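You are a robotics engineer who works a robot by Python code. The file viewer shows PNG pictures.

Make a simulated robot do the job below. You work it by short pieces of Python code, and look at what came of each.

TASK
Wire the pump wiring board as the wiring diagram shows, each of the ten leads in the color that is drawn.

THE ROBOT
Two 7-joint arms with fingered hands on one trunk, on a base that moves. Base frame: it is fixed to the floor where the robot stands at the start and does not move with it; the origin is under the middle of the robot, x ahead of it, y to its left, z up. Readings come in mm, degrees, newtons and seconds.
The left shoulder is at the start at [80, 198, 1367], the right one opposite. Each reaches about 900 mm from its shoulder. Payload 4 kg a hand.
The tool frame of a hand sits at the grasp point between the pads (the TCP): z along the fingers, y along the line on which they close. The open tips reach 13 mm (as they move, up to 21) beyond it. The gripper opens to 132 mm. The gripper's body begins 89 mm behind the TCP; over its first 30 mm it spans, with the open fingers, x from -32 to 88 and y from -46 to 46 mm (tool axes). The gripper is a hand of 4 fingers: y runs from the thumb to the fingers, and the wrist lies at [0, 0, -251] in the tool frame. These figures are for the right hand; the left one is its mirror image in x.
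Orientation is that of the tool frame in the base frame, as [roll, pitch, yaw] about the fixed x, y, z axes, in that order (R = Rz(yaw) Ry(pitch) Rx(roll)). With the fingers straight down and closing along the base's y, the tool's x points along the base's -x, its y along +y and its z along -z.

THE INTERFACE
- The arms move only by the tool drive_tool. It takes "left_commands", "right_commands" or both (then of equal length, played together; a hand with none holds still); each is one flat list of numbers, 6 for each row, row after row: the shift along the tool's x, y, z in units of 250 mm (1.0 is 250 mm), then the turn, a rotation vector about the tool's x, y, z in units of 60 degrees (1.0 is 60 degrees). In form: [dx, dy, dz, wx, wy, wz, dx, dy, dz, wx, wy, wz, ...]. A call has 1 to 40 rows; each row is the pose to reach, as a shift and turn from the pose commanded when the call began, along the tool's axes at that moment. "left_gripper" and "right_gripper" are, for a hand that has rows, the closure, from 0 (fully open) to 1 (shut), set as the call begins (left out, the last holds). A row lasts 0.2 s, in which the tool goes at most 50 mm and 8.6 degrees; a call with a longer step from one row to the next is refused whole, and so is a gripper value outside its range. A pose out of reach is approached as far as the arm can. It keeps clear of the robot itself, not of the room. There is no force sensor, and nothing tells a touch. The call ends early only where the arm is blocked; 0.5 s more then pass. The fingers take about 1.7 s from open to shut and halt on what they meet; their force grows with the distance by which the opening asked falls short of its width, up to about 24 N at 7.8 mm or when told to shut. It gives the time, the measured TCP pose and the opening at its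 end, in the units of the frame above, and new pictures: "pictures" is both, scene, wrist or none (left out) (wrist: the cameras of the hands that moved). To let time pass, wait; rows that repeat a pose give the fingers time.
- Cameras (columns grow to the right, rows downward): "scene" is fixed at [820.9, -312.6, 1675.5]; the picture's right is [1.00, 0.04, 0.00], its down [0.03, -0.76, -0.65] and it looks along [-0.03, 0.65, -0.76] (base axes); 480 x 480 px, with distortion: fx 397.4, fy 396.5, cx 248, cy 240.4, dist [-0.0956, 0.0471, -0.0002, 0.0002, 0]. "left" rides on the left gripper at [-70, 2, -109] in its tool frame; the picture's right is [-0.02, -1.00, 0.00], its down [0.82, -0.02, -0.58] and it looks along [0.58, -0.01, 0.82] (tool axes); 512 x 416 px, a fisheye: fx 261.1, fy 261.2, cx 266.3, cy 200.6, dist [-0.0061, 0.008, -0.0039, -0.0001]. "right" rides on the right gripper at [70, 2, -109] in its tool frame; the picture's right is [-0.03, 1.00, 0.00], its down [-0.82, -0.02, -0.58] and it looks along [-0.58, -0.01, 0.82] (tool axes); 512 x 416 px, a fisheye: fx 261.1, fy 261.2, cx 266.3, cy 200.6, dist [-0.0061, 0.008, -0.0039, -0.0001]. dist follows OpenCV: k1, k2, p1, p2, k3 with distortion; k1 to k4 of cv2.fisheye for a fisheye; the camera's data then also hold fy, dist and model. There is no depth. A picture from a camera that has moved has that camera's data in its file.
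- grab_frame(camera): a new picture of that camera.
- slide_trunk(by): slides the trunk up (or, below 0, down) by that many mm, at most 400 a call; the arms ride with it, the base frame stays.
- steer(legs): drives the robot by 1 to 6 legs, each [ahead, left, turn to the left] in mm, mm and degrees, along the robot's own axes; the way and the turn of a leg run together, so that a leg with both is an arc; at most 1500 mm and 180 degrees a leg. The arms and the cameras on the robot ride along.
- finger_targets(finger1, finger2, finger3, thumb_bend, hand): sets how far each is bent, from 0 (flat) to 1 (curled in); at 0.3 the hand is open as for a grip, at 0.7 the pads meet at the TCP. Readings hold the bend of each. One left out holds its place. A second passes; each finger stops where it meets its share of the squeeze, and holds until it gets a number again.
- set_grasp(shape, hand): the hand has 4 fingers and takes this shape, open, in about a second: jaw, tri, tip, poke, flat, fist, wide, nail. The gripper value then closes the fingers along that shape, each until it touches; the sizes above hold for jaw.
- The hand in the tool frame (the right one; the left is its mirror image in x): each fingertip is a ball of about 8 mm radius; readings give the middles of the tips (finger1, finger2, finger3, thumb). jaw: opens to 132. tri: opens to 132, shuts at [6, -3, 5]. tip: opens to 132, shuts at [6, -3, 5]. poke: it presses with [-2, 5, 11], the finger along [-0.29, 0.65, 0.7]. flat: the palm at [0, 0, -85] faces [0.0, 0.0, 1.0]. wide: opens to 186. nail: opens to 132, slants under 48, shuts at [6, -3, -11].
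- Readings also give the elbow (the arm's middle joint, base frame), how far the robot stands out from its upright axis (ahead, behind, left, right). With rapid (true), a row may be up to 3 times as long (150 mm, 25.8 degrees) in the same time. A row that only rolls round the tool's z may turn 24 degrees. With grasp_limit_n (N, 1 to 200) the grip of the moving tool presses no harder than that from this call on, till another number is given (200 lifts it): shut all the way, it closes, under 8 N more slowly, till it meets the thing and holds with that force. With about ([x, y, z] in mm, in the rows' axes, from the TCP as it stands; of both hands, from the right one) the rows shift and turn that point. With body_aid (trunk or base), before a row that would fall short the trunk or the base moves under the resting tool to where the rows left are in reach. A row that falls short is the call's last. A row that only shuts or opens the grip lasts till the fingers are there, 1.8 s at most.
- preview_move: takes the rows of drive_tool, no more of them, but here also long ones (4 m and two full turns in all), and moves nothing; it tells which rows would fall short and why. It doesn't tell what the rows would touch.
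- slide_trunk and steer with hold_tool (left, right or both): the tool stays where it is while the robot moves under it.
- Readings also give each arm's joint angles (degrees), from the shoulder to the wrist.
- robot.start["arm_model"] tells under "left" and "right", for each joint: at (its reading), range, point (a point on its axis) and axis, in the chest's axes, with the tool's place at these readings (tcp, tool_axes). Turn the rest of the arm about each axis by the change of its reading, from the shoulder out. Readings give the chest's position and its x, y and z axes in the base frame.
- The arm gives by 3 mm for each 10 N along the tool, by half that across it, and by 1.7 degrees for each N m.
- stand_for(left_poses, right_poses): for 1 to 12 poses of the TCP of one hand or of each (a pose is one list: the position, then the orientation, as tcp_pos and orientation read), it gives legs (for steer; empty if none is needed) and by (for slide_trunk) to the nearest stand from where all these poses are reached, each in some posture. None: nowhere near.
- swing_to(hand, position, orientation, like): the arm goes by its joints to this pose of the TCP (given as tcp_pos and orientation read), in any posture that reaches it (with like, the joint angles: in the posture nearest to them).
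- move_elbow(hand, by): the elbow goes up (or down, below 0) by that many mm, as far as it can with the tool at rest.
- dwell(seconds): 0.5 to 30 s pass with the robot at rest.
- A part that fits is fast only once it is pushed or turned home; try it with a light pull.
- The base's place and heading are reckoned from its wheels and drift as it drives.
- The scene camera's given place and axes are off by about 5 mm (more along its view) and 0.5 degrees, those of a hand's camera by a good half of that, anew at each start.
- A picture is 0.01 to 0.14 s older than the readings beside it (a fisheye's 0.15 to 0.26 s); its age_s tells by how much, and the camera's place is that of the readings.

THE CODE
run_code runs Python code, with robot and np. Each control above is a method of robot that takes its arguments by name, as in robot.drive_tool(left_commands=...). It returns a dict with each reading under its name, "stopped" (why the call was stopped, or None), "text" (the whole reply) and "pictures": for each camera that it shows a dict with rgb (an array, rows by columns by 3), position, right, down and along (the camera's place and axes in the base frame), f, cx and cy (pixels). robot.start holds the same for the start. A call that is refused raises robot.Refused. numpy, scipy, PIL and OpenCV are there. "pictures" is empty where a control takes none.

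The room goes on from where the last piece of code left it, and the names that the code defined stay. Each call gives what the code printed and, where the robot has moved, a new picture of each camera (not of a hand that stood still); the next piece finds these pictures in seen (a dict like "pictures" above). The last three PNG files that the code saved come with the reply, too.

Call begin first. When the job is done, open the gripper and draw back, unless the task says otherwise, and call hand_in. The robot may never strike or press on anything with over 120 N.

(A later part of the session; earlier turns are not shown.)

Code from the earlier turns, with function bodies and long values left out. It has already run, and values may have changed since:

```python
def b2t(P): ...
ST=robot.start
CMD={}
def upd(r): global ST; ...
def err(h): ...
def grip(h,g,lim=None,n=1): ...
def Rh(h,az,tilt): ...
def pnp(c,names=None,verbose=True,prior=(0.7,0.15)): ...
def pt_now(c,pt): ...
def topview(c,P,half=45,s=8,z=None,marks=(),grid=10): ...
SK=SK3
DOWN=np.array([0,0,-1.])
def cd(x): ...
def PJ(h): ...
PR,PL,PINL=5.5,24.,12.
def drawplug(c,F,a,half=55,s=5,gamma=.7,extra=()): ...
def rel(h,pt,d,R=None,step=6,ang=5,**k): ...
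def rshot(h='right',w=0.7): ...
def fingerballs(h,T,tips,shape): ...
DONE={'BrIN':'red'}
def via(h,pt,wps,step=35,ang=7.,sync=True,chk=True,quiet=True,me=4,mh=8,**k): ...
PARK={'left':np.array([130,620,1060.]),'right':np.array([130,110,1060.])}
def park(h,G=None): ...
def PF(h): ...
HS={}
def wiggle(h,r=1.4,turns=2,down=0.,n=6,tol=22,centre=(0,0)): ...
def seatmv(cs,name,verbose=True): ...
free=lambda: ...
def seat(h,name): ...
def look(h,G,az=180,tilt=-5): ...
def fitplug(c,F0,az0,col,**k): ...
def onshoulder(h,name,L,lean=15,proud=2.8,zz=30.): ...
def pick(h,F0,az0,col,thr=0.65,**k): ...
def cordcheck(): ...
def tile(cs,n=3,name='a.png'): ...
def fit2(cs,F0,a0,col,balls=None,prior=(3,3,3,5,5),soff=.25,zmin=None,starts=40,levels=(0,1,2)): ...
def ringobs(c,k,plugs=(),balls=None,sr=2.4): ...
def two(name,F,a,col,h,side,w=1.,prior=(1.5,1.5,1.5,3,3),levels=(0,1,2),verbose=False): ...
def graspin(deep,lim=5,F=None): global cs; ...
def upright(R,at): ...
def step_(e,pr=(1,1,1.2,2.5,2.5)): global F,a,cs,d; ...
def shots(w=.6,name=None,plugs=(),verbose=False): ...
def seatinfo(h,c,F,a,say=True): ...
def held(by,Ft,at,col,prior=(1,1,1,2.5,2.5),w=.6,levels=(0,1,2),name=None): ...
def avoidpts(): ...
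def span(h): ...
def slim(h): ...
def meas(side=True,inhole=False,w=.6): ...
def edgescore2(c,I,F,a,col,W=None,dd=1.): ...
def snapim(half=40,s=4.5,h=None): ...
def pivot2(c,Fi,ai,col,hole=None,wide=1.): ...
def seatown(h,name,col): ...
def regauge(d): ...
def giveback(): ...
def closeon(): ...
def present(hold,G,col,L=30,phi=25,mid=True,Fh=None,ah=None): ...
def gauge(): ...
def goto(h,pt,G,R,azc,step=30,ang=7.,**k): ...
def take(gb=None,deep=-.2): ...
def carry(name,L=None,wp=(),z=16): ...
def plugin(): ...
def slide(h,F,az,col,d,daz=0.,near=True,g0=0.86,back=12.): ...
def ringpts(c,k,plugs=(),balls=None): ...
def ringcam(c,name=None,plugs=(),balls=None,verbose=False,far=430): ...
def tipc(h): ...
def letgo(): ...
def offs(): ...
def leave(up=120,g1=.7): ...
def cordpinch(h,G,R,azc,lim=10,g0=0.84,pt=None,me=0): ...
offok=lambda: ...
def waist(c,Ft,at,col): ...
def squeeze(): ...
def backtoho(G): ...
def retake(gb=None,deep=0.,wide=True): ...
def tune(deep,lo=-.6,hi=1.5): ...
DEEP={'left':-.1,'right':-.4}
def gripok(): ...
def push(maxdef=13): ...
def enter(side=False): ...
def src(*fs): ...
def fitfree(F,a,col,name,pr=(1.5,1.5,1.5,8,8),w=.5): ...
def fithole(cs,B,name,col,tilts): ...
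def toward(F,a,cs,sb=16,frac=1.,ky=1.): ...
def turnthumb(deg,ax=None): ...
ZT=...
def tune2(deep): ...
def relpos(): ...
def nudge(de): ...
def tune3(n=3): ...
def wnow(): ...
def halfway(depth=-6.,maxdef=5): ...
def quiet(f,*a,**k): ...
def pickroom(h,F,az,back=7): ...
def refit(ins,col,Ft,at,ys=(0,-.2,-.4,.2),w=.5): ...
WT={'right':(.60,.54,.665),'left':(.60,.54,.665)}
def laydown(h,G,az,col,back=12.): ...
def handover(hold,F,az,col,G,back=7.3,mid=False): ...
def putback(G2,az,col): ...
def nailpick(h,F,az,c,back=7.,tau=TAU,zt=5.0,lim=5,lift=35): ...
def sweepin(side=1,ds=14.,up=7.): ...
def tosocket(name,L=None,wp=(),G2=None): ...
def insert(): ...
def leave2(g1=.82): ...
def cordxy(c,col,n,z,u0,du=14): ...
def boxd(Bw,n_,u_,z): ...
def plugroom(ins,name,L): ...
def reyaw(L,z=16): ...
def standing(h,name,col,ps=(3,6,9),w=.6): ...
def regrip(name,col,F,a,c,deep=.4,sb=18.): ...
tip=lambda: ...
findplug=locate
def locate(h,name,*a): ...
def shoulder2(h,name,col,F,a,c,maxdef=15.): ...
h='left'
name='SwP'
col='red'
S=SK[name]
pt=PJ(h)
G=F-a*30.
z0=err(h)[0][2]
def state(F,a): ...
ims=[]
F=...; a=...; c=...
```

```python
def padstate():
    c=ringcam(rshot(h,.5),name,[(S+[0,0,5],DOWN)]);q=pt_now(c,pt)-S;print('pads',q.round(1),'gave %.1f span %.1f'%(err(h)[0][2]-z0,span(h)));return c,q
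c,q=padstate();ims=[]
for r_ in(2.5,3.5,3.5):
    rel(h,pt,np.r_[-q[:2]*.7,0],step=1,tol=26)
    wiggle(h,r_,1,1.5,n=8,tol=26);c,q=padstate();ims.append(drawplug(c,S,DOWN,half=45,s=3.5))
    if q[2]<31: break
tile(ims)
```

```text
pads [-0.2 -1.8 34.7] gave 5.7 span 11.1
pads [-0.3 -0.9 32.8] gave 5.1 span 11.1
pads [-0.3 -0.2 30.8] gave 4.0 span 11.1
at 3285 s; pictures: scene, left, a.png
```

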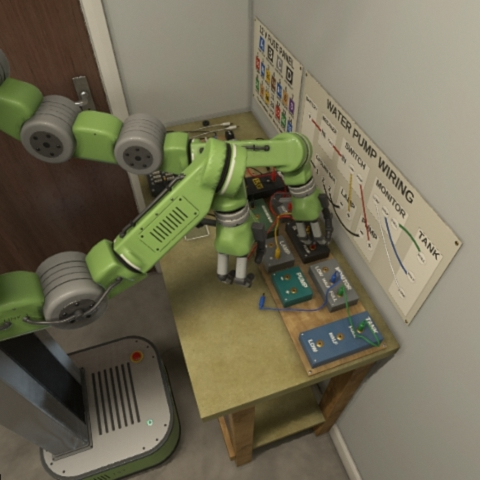

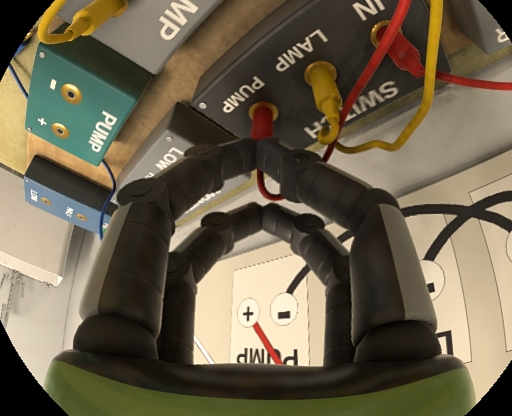

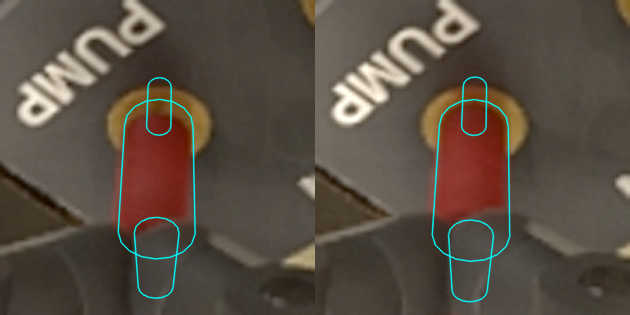

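```python
for r_,dn in((3.,3.),(2.,3.),(1.5,2.)):
    rel(h,pt,np.r_[-q[:2]*.7,0],step=1,tol=26)
    wiggle(h,r_,1,dn,n=8,tol=26);c,q=padstate()
e=err(h)[0][2]-z0
rel(h,pt,[0,0,np.clip(e,0,20)],step=3,tol=26);grip(h,.86,lim=200);c,p=seatown(h,name,col);c,F,a=standing(h,name,col,ps=(0,3))
tile([drawplug(c,S,DOWN,half=45,s=4.5)])
```

```text
pads [ 0.3 -0.1 30.7] gave 7.0 span 11.1
pads [ 0.6 -0.4 30.5] gave 9.8 span 11.1
pads [ 0.2 -0.2 30.5] gave 11.8 span 11.1
SwP proud 1.0 tilt [-0.6 -0.5] [0.78] 7
0 [0.  0.1 0.8] [-0.9 -0.2] at mouth [0.  0.1 0. ] [0.81]
3 [-0.1  0.2  1.3] [-0.7 -0.4] at mouth [-0.2  0.2  0. ] [0.81]
span 34.2 offset -1.1 from front 27.5 axis [-0.41  0.02  0.91]
at 3298 s; pictures: scene, left, a.png
```

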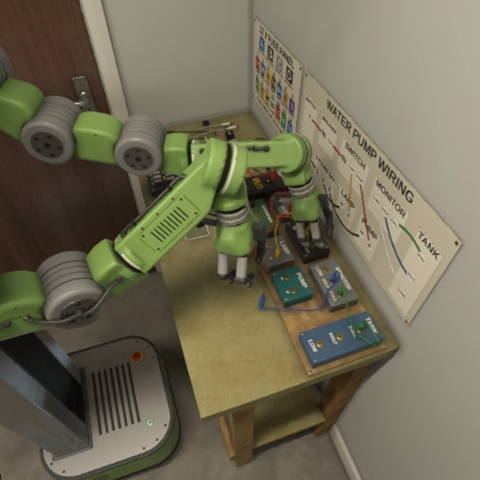

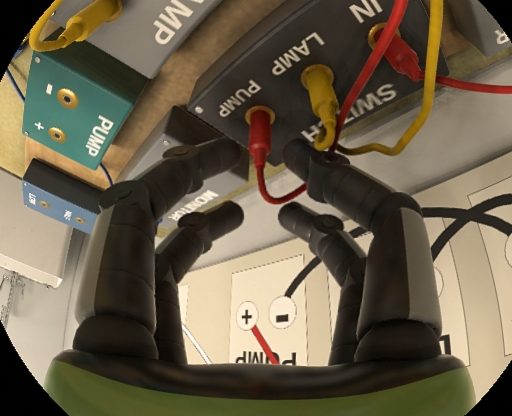

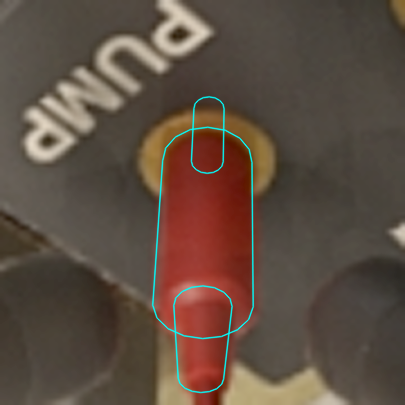

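```python
DONE['SwP']='red';HS['ins']='left'
c1=leave2(.84);rel('left',PJ('left'),-CMD['left'][1][:,2]*45,step=10)
c=ringcam(rshot('left',.6),'SwP')
for k in('SwP','SwL','SwIN','MHALF','MFULL','L+'):
    F_,a_,sc,_=fit2([c],SK[k]+[0,0,.5],DOWN,DONE[k],None,(.2,.2,2.5,1.5,1.5),zmin=SK[k][2]+.5);print(k,(F_-SK[k]).round(1),sc)
tile([c1['rgb'],c['rgb']])
```

```text
SwP [-0.1 -0.   1.2] [0.97]
SwL [-0.  -0.1  1.8] [0.91]
SwIN [ 0.  -0.1 -0. ] [0.85]
MHALF [ 0.  -0.  -0.1] [0.32]
MFULL [0.  0.  2.1] [0.34]
L+ [0.1 0.  2.2] [0.84]
at 3305 s; pictures: scene, left, a.png
```

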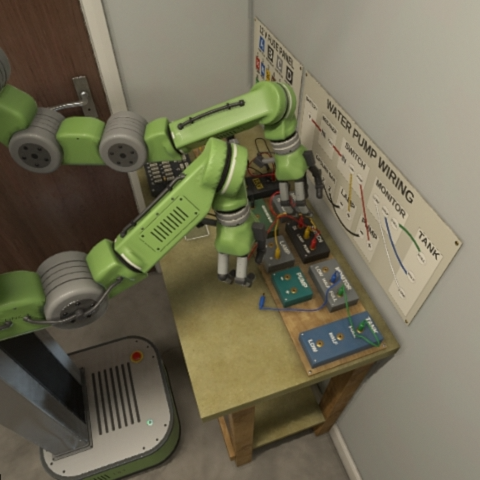

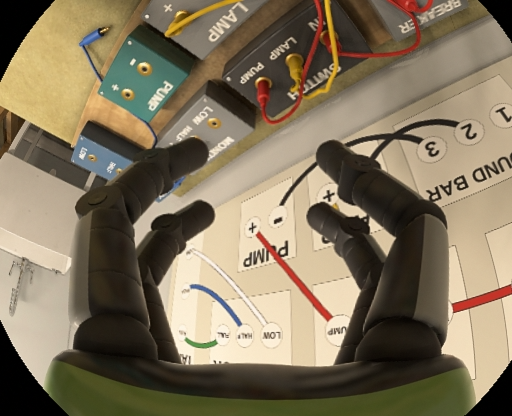

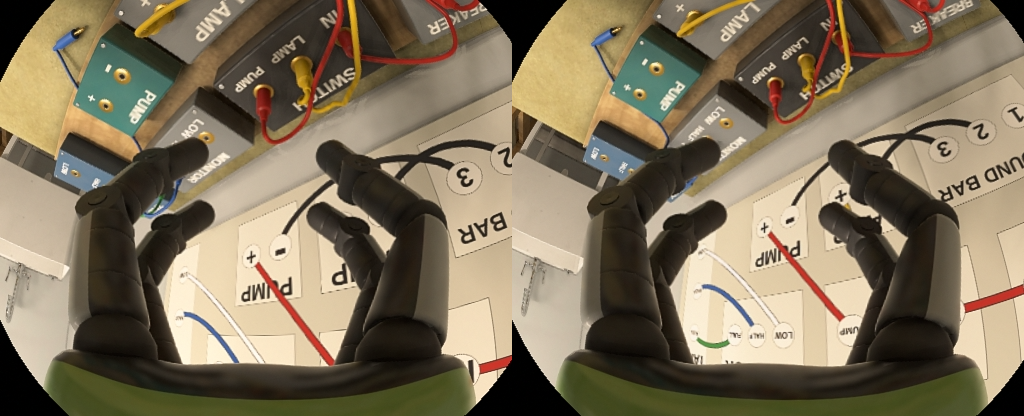

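```python
upd(robot.set_grasp(shape='jaw',hand='right'));park('right')
c=look('left',np.array([200,300,1010.]),180,-3)
tile([c['rgb'],topview(c,[200,290],110,3)])
```

```text
at 3312 s; pictures: scene, right, left, a.png
```

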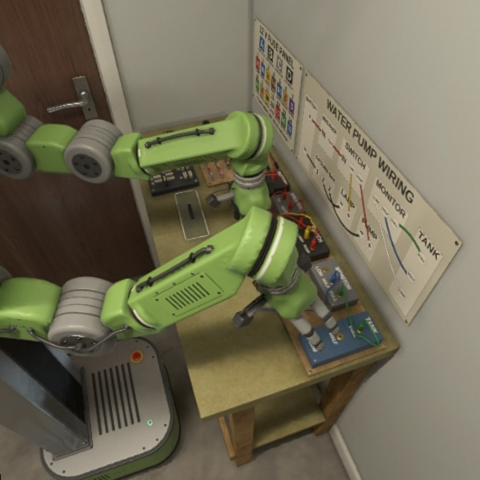

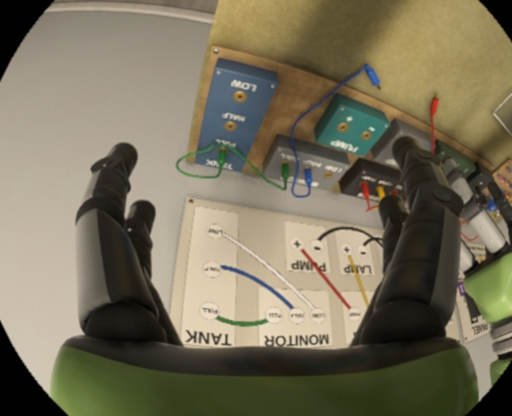

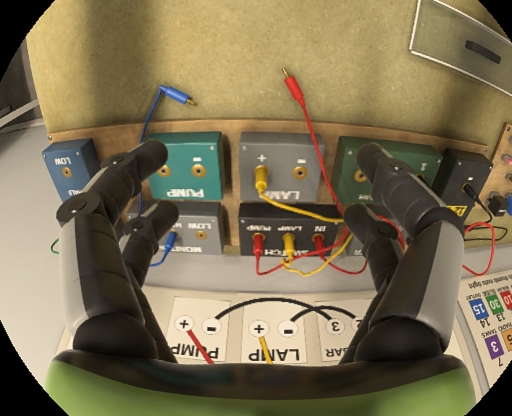

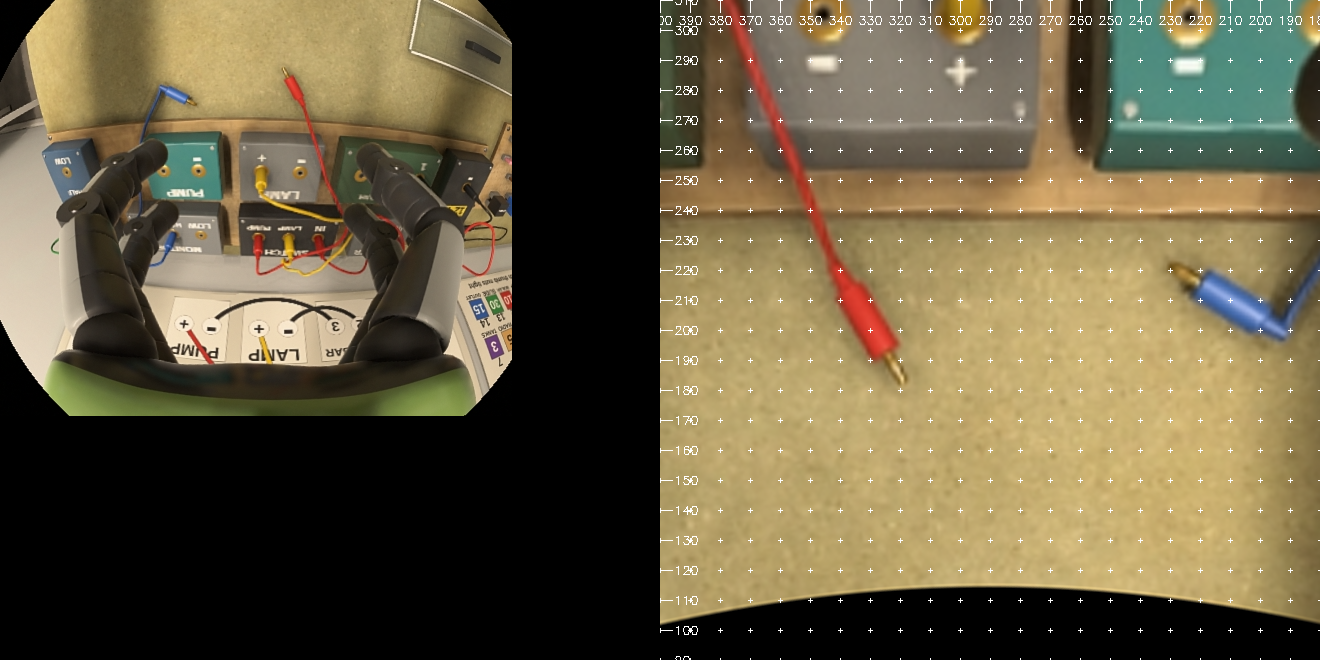

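```python
F,az,sc=fitplug(c,np.array([215,218,ZT+5.3]),57,'blue');print(F,az,sc)
Fr,azr,sc=fitplug(c,np.array([193,326,ZT+5.3]),210,'red');print(Fr,azr,sc)
F2,az2=slide('left',F,az,'blue',[[-12,3],[-24,7],[-36,12]],daz=80,near=False,g0=.875,back=12.)
print(F2,az2)
c=look('left',np.array([170,250,975.]),240,-12)
tile([c['rgb'],topview(c,[180,220],70,3,marks=[F2,F])])
```

```text
[215.73 219.88 857.35] 59.132183349160464 0.9014633051545662
[192.86 325.41 857.35] 209.36531123610368 0.9235696221838117
CLEARANCE left (np.float64(40.61142160391696), 'box2') -0.07559854317077352
Traceback (most recent call last):
  File "code190", line 4, in slide
    c=cage(h,F,az,pt,Rh(h,az+180,tilt),az+180,col,g0=g0,back=back);P0,R0=CMD[h];G0=P0+R0@pt
  File "code68", line 8, in cage
    goto(h,pt,G+[0,0,70],R,azc);via(h,pt,[(G+[0,0,22],R)],step=15,me=0)
    ~~~~^^^^^^^^^^^^^^^^^^^^^^^
  File "code185", line 5, in goto
    return via(h,pt,w,step,ang,**k)
  File "code61", line 26, in via
    if we[0]<me or wh<mh: print('CLEARANCE',h,we,wh);raise Short()
                                                     ^^^^^^^^^^^^^
Short
at 3314 s; pictures: scene, left
```

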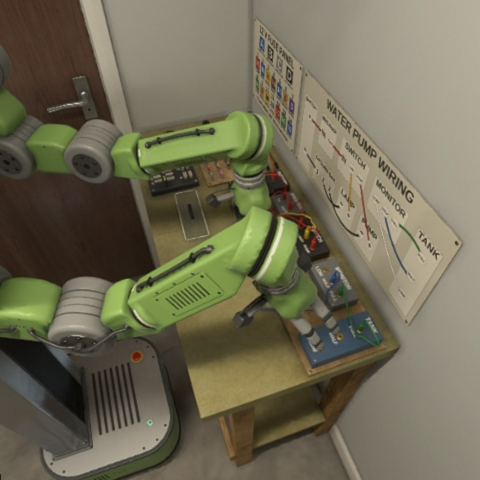

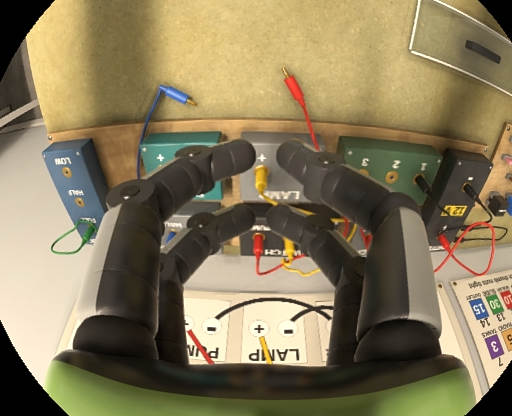

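```python
PARK['right']=np.array([200,-20,1075.]);grip('right',.6,lim=200);park('right')
F2,az2=slide('left',F,az,'blue',[[-12,3],[-24,7],[-36,12]],daz=80,near=False,g0=.875,back=12.)
print(F2,az2)
c=look('left',np.array([170,250,975.]),240,-12)
tile([c['rgb'],topview(c,[180,220],70,3,marks=[F2,F])])
```

```text
cage [ 0.87 -1.1   1.07] [[-18.4, 4.6, 5.3], [17.9, 5.1, 4.9], [18.0, -11.6, 5.3], [-18.1, -6.6, 4.8]]
CLEARANCE left (np.float64(-4.41001212731516), 'box2') 129.95533306913782
Traceback (most recent call last):
  File "code311", line 2, in <module>
    F2,az2=slide('left',F,az,'blue',[[-12,3],[-24,7],[-36,12]],daz=80,near=False,g0=.875,back=12.)
           ~~~~~^^^^^^^^^^^^^^^^^^^^^^^^^^^^^^^^^^^^^^^^^^^^^^^^^^^^^^^^^^^^^^^^^^^^^^^^^^^^^^^^^^
  File "code190", line 6, in slide
    via(h,pt,wps,step=7,ang=5,sync=False,me=-4);grip(h,0.85,lim=200);rel(h,pt,[0,0,45],step=10)
    ~~~^^^^^^^^^^^^^^^^^^^^^^^^^^^^^^^^^^^^^^^^
  File "code61", line 26, in via
    if we[0]<me or wh<mh: print('CLEARANCE',h,we,wh);raise Short()
                                                     ^^^^^^^^^^^^^
Short
at 3327 s; pictures: scene, right, left
```

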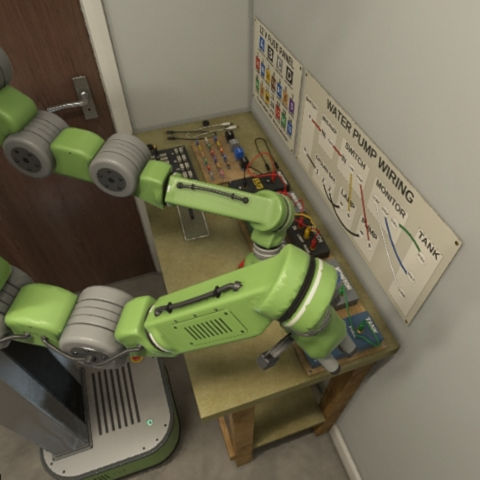

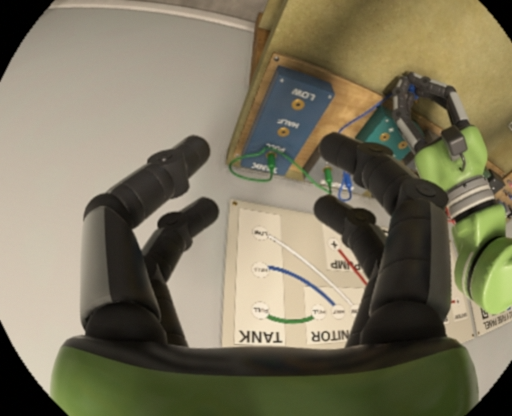

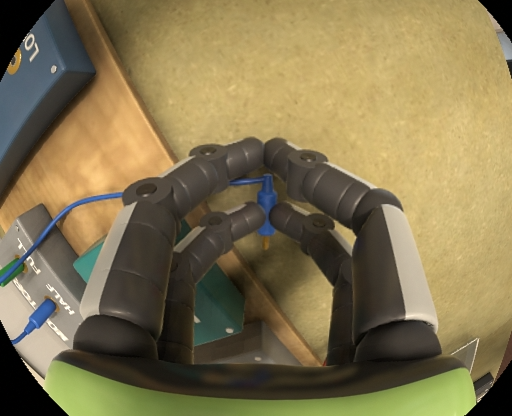

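```python
h='left';pt=PF(h);P0,R0=CMD[h];G0=P0+R0@pt
wps=[(G0+[q0,q1,.5],Rh(h,az+180+da,15)) for q0,q1,da in((-22,6,0),(-34,12,30),(-42,16,70))]
via(h,pt,wps,step=7,ang=5,sync=False,me=-3);grip(h,0.85,lim=200);rel(h,pt,[0,0,45],step=10)
c=look('left',np.array([175,250,975.]),240,-12)
tile([c['rgb'],topview(c,[180,220],70,3,marks=[F])])
```

```text
at 3339 s; pictures: scene, left, a.png
```

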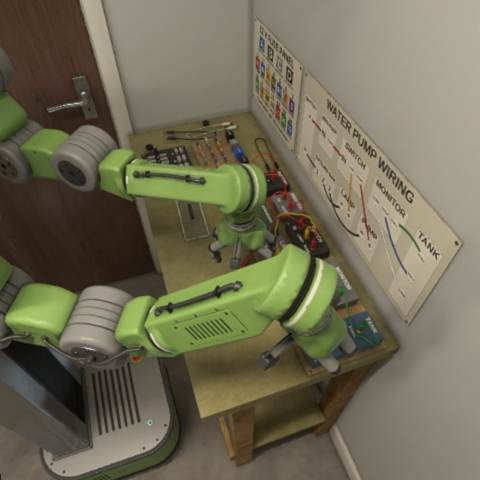

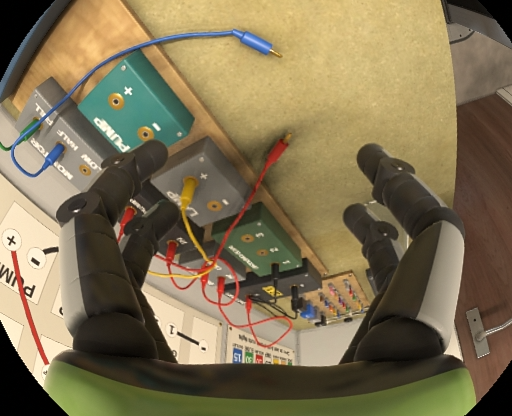

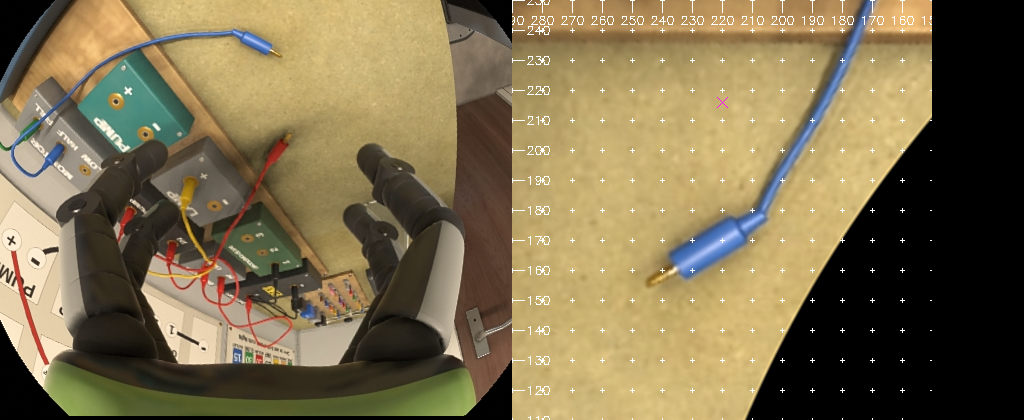

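```python
F,az,sc=fitplug(c,np.array([162,235,ZT+5.3]),122,'blue');print(F,az,sc,pickroom('left',F,az))
ims=pick('left',F,az,'blue',back=7.8)[1:]
ims+=present('left',[172,245,970],'blue',mid=False);room=cordcheck();tile(ims,4)
```

```text
[161.36 234.8  857.35] 121.10954537544939 0.9151054706693944 (np.float64(3.1474523328323585), 'box0')
plug [162.19 233.72 857.35] 121.2 0.89
down [-0.09 -0.29 -1.15] span 22.4 -> 21.7
held [1.   0.96] [-9.57 -1.05 -6.47] [ 0.99 -0.02  0.14] from front 8.6 span 20.2 [11, 7]
cord [ 0.72 -0.41 -0.56] in taker [ 0.33 -0.89  0.31] q 0.87 room 8.0
at 3362 s; pictures: scene, right, left, a.png
```

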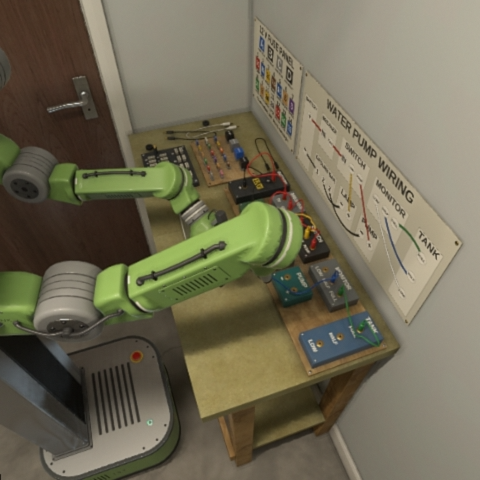

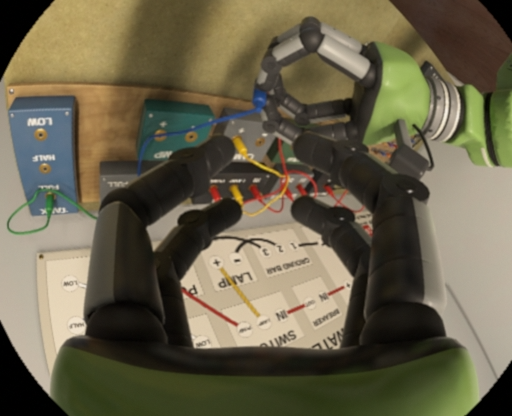

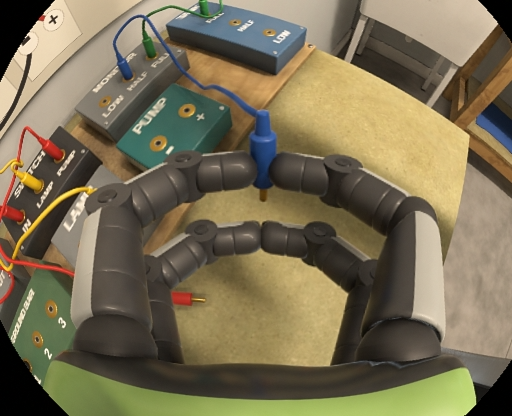

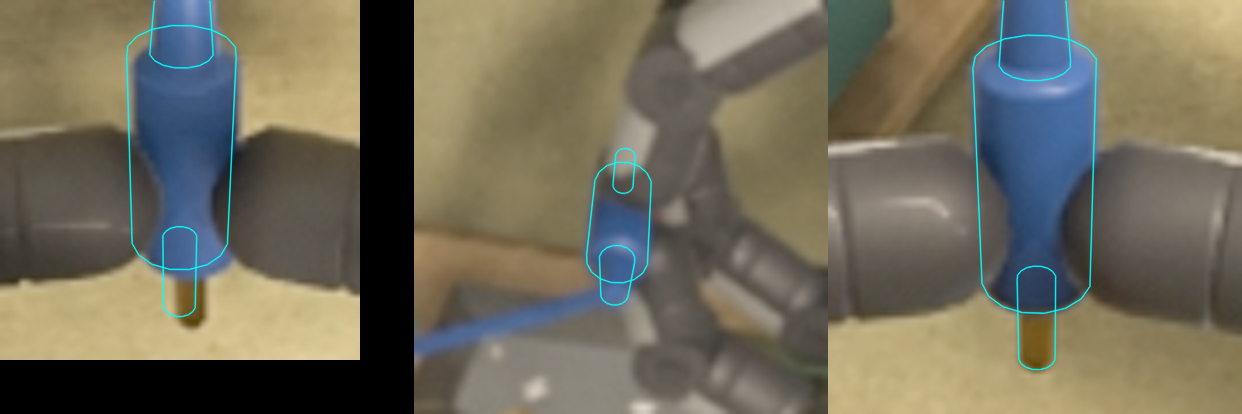

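```python
DEEP['right']=-.25
ims=sweepin();ims+=retake(deep=DEEP['right']);ims+=squeeze();tile(ims,4)
```

```text
near [0.97 0.95] [-9.6 -1.  -6.5]
  off -2.1 side 0.6 along 0.0 turn 1 [0.81 0.92] [6, 4] [-9.2 -0.7 -6.5] [ 0.99 -0.01  0.13]
  off 1.0 side -0.0 along 0.1 turn 1 [0.84 0.92] [6, 3] [-9.3 -0.6 -6.8] [ 0.99 -0.01  0.12]
  off 0.3 side -0.2 along 0.6 turn 1 [0.86 0.87] [6, 3] [-9.2 -0.5 -6.8] [ 0.99 -0.    0.13]
  span 19.6 holder shift 0.1 waist (np.float64(0.79), np.float64(2.3))
at 3379 s; pictures: scene, right, a.png
```

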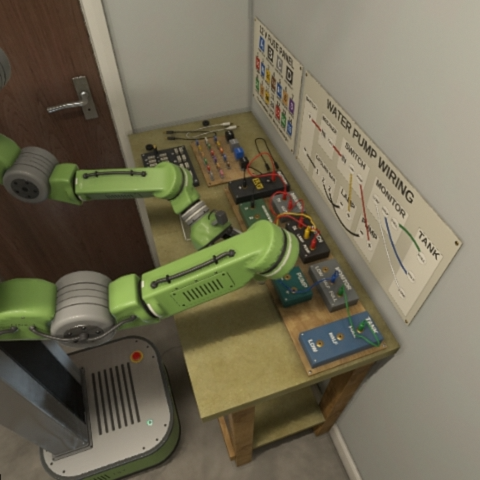

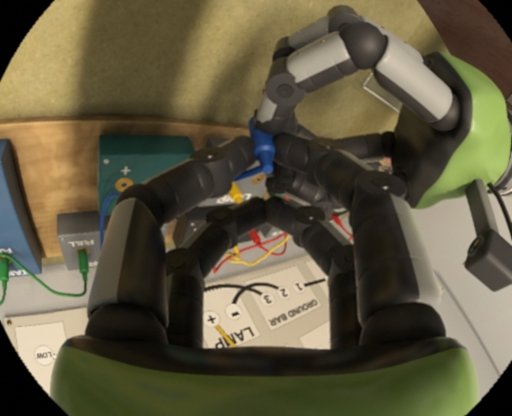

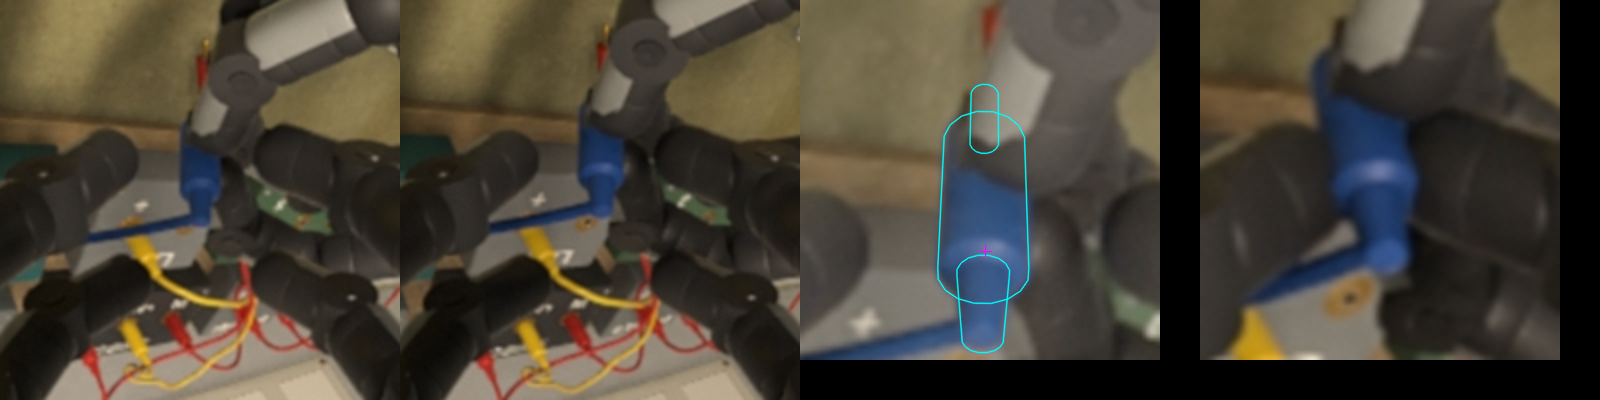

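```python
WT['right']=(.665,.625,.705)
ims=tune3(3);tile(ims,4)
```

```text
span 20.2 holder shift 0.0 waist (np.float64(0.57), np.float64(-0.2))
  nudge -1.4 left 1.5 -> 2.0 holder span 20.6
  span 22.3 holder shift 0.0 waist (np.float64(0.7), np.float64(1.3))
  nudge 1.1 left -1.9 -> -1.9 holder span 20.6
at 3401 s; pictures: scene, a.png
```

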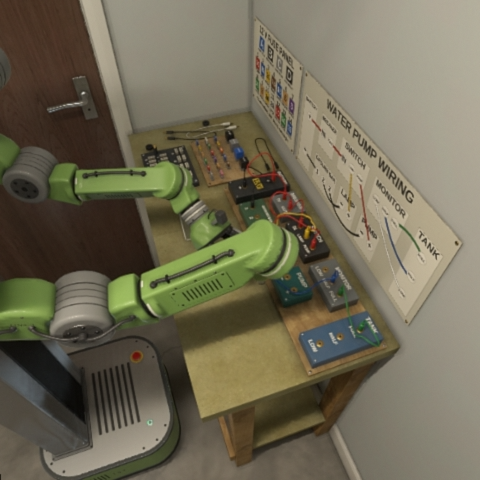

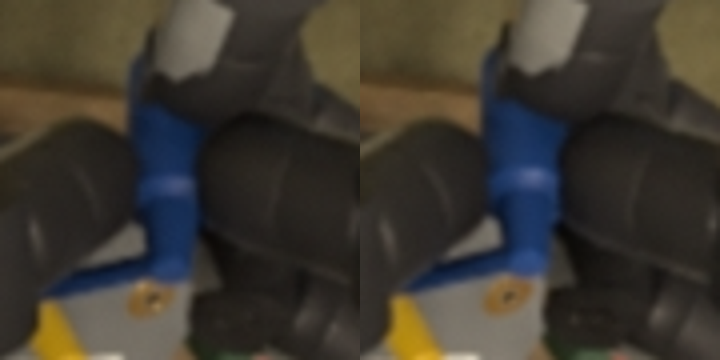

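```python
HS['Fi'],HS['ai']=HS['Ft2']*[1,0,1],HS['at2']
print(HS['Fi'],HS['ai'],[(L_,plugroom('right','THALF',L_)) for L_ in(-45,-30,-15,0,15,30,45,60)])
```

```text
[25.14 -0.   21.98] [0.36 0.01 0.93] [(-45, ((1.4, 'TFULL'), 88.9)), (-30, ((2.9, 'TFULL'), 95.2)), (-15, ((4.5, 'TFULL'), 98.4)), (0, ((3.7, 'TFULL'), 98.7)), (15, ((4.2, 'TFULL'), 97.5)), (30, ((2.1, 'TFULL'), 94.1)), (45, ((1.8, 'TFULL'), 88.5)), (60, ((7.4, 'TFULL'), 85.6))]
at 3401 s; pictures: none, as the robot has not moved
```

```python
tosocket('THALF',L=15,wp=[[230,150,985],[300,70,975]])
```

```text
span 22.3 offset -0.3 from front 20.6 axis [ 0.39 -0.    0.92]
[0.91 0.84] [10, 4] 22.3
waist 0.68 span 22.3
 tip [-1.7 -2.5 15.1]  tilt [-0.5 -1.2] err [-2.3 -3.2 -0.2] fit 0.64 n [7] span 23.5 offset -0.3 from front 20.7 axis [ 0.4  -0.02  0.92]
waist (np.float64(0.75), np.float64(1.9))
at 3417 s; pictures: scene, right, left, a.png
```

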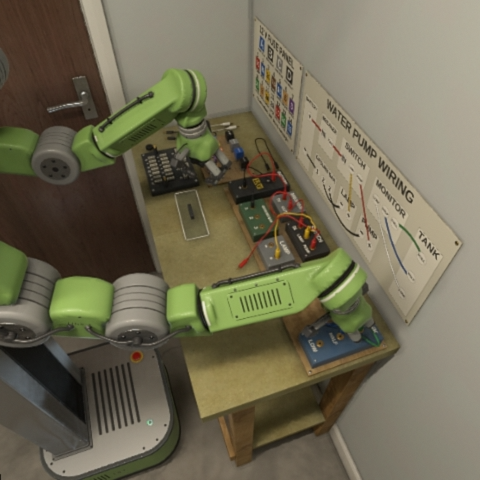

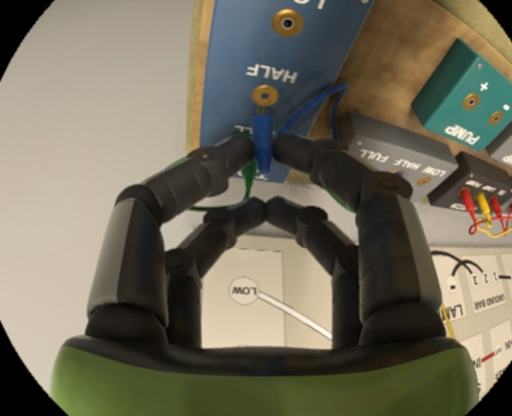

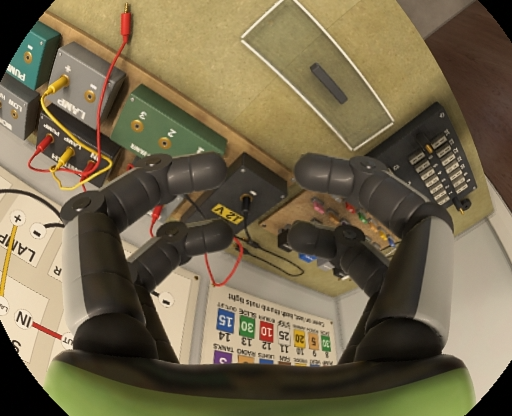

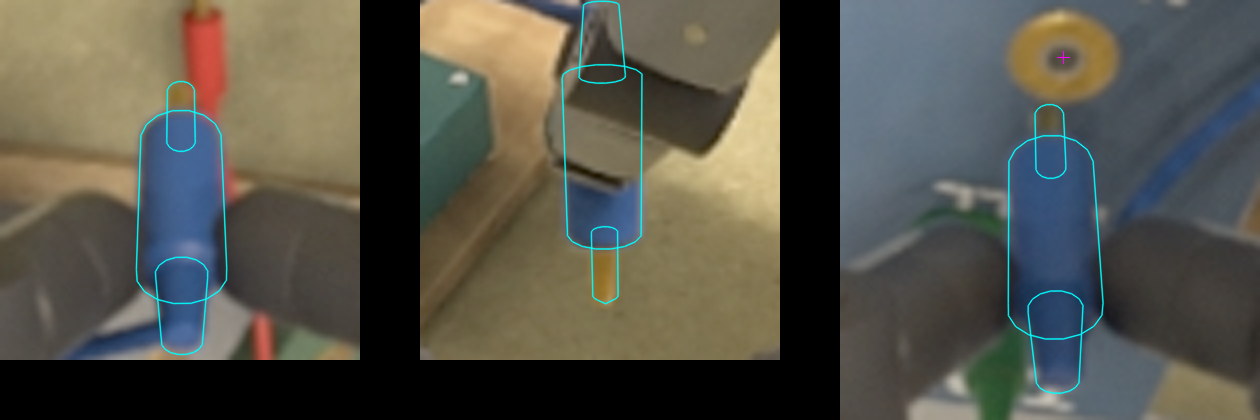

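```python
def push(maxdef=11):
    ins,name,col=HS['ins'],HS['name'],HS['col'];tip=lambda:HS['Fi']+HS['ai']*PINL;d,a=HS['d'],HS['a'];home=0;e=0;e0=min(err(ins)[0][2],0);s0=span(ins);stall=0
    for it in range(16):
        z=d[2]
        if stall>=2 and d[2]>-10: rel(ins,tip(),np.r_[a[:2]*12,0],step=1.,tol=26);wiggle(ins,1.8,1,1.2,n=6,tol=26);print('wiggle',end='')
        else: rel(ins,tip(),np.r_[a[:2]*14,-2.6 if d[2]>-10.5 else -1.5],step=1.,tol=26)
        d,a=meas(False,True,.5);e=err(ins)[0][2]
        if span(ins)<14: print('LOST');break
        stall=stall+1 if z-d[2]<.35 else 0
        if d[2]<-10.5: home+=1
        if home>=2 or e>maxdef or a[2]>-cd(8) or (HS['Fi']-PJ(ins))@HS['ai']<11.5 or (span(ins)<17 and d[2]<-4.5): break
    im=snapim();rel(ins,tip(),[0,0,np.clip(e-1,0,16)],step=2,tol=26);grip(ins,0.86,lim=200)
    c,p=seatown(ins,name,col);HS['proud']=p
    if p<1.3: DONE[name]=col
    return [im,drawplug(c,SK[name],DOWN,half=40,s=4.5)]
def shoulder3(h,name,col,p0=5.):
    S=SK[name];pt=PJ(h);c,F,a=standing(h,name,col,ps=(p0,));G=F-a*30.;p=(F-S)[2]
    for it in range(4):
        e=G-pt_now(c,pt)
        if np.linalg.norm(e[:2])<.6 and abs(e[2])<1.2: break
        rel(h,pt,e*(.9 if it==0 else .65),step=3);c=ringcam(rshot(h,.5),name,[(F,a)])
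    grip(h,1.0,lim=8);grip(h,1.0);grip(h,1.0,lim=200,n=2);z0=err(h)[0][2];rel(h,pt,[0,0,-5],step=1.5,tol=26);zs=[]
    for r_,dn in((0,0),(2.,1.5),(2.8,1.5),(3.3,2),(3.3,2),(3,2),(2.5,2),(2,2)):
        if r_: rel(h,pt,np.r_[-q[:2]*.7,0],step=1,tol=26);wiggle(h,r_,1,dn,n=8,tol=26)
        c=ringcam(rshot(h,.5),name,[(S+[0,0,p],DOWN)]);q=pt_now(c,pt)-S;e=err(h)[0][2]-z0;zs.append(q[2]);print('pads',q.round(1),'gave %.1f span %.1f'%(e,span(h)))
        if e>11 or q[2]<24 or (len(zs)>3 and zs[-3]-zs[-1]<.5 and q[2]<31 and e>7): break
    rel(h,pt,[0,0,np.clip(e,0,20)],step=3,tol=26);grip(h,.86,lim=200);c,p=seatown(h,name,col);HS['proud']=p
    if p<1.3: DONE[name]=col
    return [drawplug(c,S,DOWN,half=45,s=4.5)]
insert()
```

```text
tip [-1.7 -2.2 15.3] tilt [-0.3 -0.8] err [-2.3 -3.2 -0.2] 0.62 20.1 -0.3 20.7

waist 0.67
 tip [ 1.3 -0. 5.1] tilt [-0.5 -0.4] err [-0.3 -2.5 -0.1] 0.63 20.1 -0.3 20.7
 tip [0.7 0.1 1.7] tilt [-0.3 -0. ] err [-0.5 -3.7 -0. ] 0.67 20.1 -0.3 20.7
 tip [-0.7 0.7 -0.4] tilt [-0. 0.1] err [-1.3 -1.6 -0.4] 0.72 20.1 -0.3 20.7
 tip [-0.2 -0.6 -0.9] tilt [ 0.2 -0. ] err [-0.9 -3.3 -0.4] 0.71 20.1 -0.3 20.7
 tip [ 0.1 0. -2.3] tilt [1.2 0.1] err [-1.3 -3.5 -0.9] 0.73 20.1 -0.4 20.7
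 tip [ 0.8 -0.1 -2.9] tilt [0.9 0.5] err [-1.2 -2.6 1. ] 0.72 20.1 -0.4 20.7

 tip [ 0.1 -0. -3.6] tilt [ 0.2 -1.5] err [-1.1 -1.9 1.5] 0.67 19.7 -0.4 19.6
 tip [-0. -0.1 -5.2] tilt [-0.5 -1.2] err [-1.5 -2.2 1.9] 0.68 19.7 -0.5 19.2
 tip [-0.1 -0.1 -5.7] tilt [-1.3 -1.2] err [-0.2 -1.9 3.3] 0.66 19.7 -0.5 19.0
 tip [-0.2 -0.1 -6.8] tilt [-1.7 -0. ] err [-1.5 -1.5 4.8] 0.68 19.7 -0.5 18.7
 tip [-0.3 -0.1 -7. ] tilt [-2.1 -0.6] err [-0.1 -1.9 6.6] 0.69 19.7 -0.5 18.4
 tip [-0.1 -0.1 -7.7] tilt [-0.2 -0.7] err [-1. -1.1 7.8] 0.66 18.9 -0.9 17.3
 tip [ 0.1 -0.2 -11.4] tilt [ 1.6 -0.9] err [-1.8 -1.5 5. ] 0.57 17.9 -1.3 16.7
 tip [ 0.2 -0.1 -11.4] tilt [ 1.4 -0.6] err [-1.9 -1.5 6.3] 0.58 17.9 -1.4 16.5
THALF proud 0.7 tilt [ 0.1 -1.3] [0.74] 5
at 3439 s; pictures: scene, right, a.png
```

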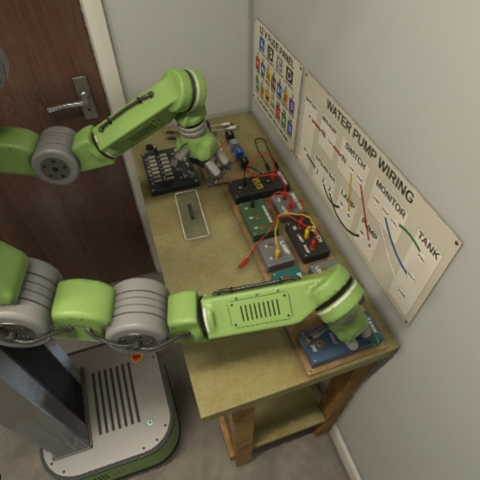

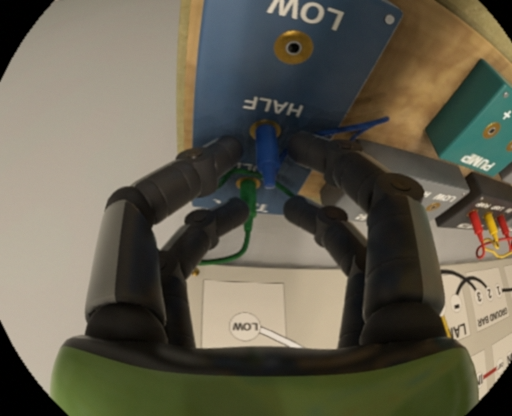

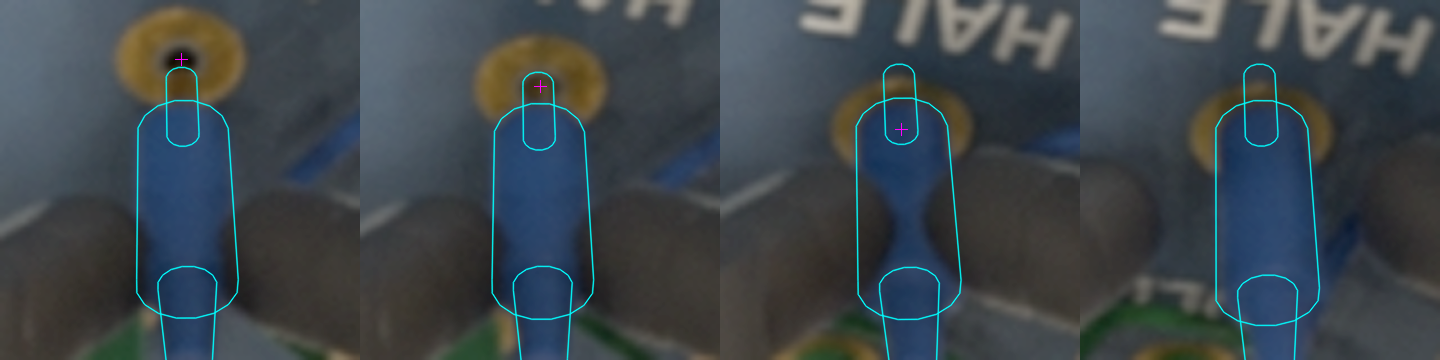

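```python
c1=leave2(.84);rel('right',PJ('right'),-CMD['right'][1][:,2]*50,step=10);c2=rshot('right',.5);park('right')
upd(robot.set_grasp(shape='jaw',hand='left'))
print(b2t(ST['chest position']))
c=look('left',np.array([290,760,1040.]),215,-25)
tile([c2['rgb'],c['rgb']],2,'b.png');tile([topview(c,[260,820],220,2.2,grid=20)])
```

```text
[-319.34  343.87 1352.4 ]
at 3452 s; pictures: scene, right, left, b.png, a.png
```

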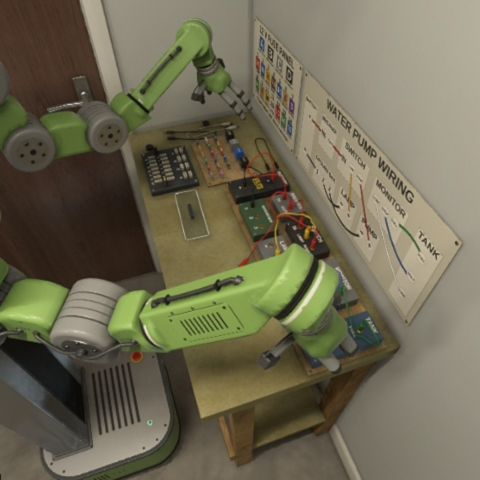

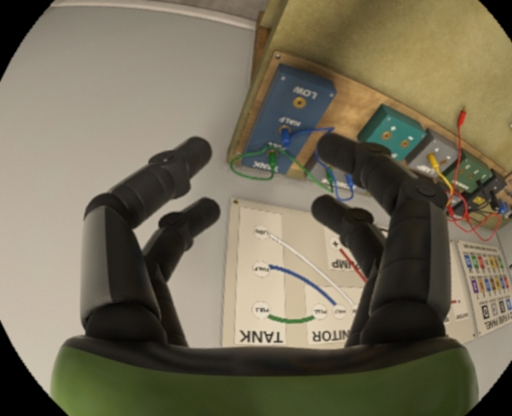

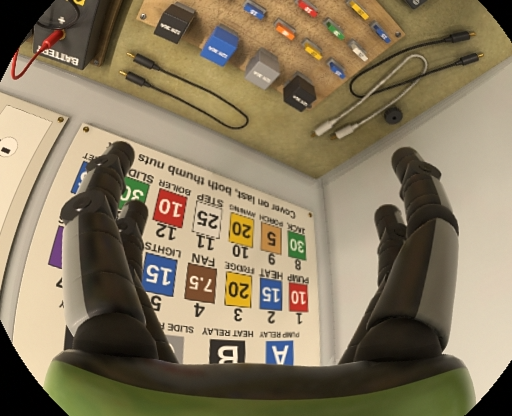

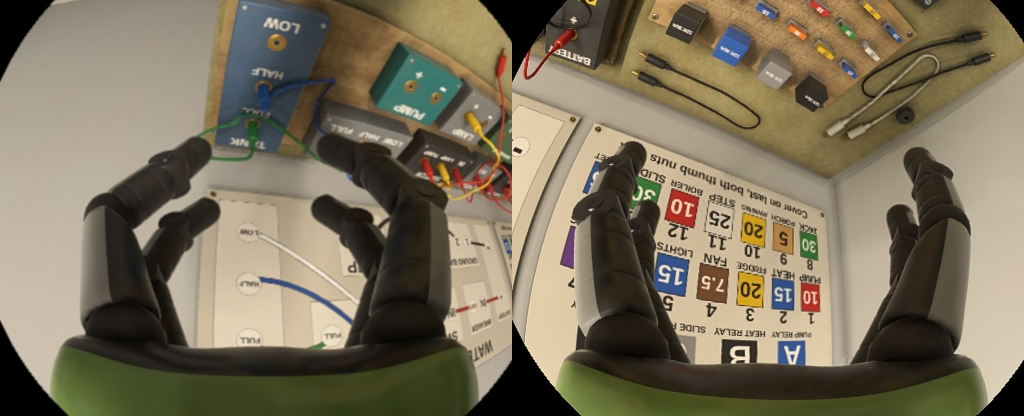

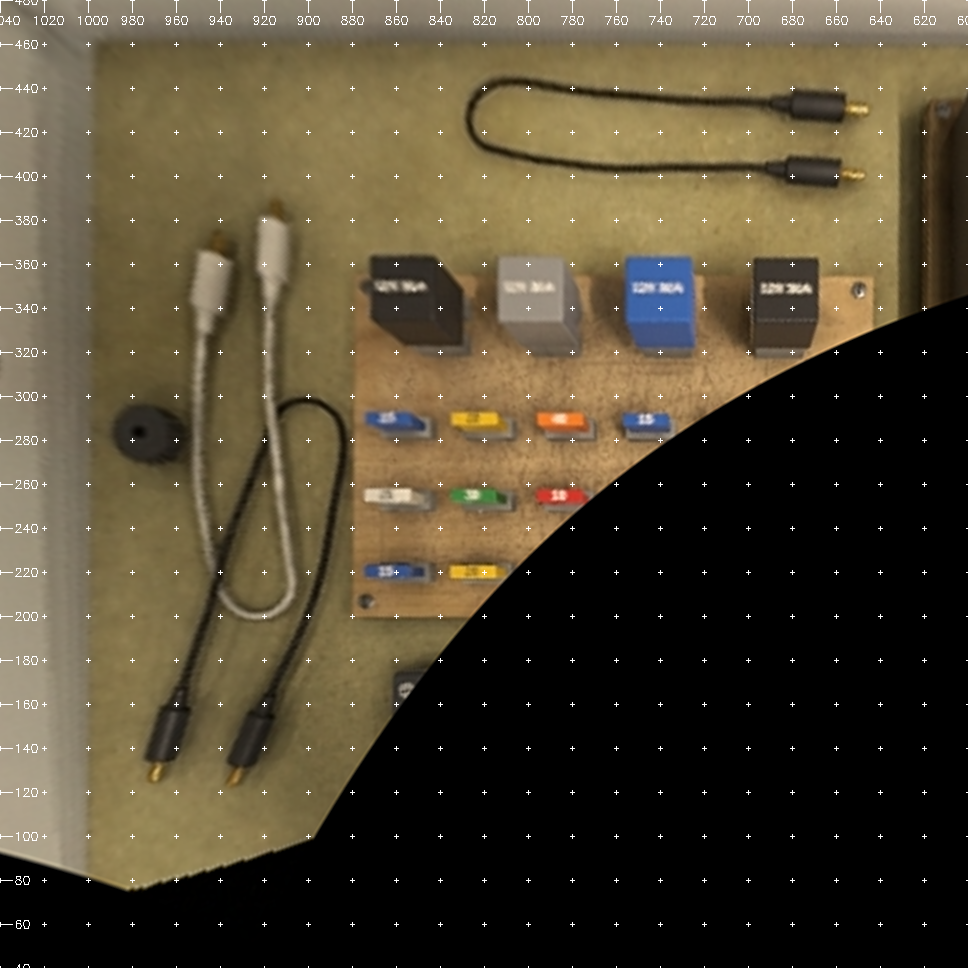

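```python
print({k:v for k,v in ST.items() if 'stand' in k or 'elbow' in k or 'trunk' in k or 'robot' in k})
print(b2t(ST['left_elbow']) if 'left_elbow' in ST else None)
grip('left',.6,lim=200)
c=look('left',np.array([255,905,965.]),215,-20) if False else None
R=Rh('left',215,-20);goto('left',PJ('left'),np.array([262,900,975.]),R,215);c=pnp(rshot('left'),free(),verbose=False)
print(b2t(ST['left_elbow']) if 'left_elbow' in ST else None)
tile([c['rgb'],topview(c,[255,925],135,3.4,grid=20)])
```

```text
{'left_elbow': [443.9, 464.0, 1148.2], 'right_elbow': [588.5, -52.4, 1176.9], 'trunk travel left (down, up)': [-761.0, 79.0], 'robot x, y, heading': [291.8, 115.1, 22.3], 'stands out': [694.0, 275.0, 505.0, 453.0]}
[ -48.98  611.26 1148.2 ]
[ -42.99  684.55 1161.2 ]
at 3457 s; pictures: scene, left, a.png
```

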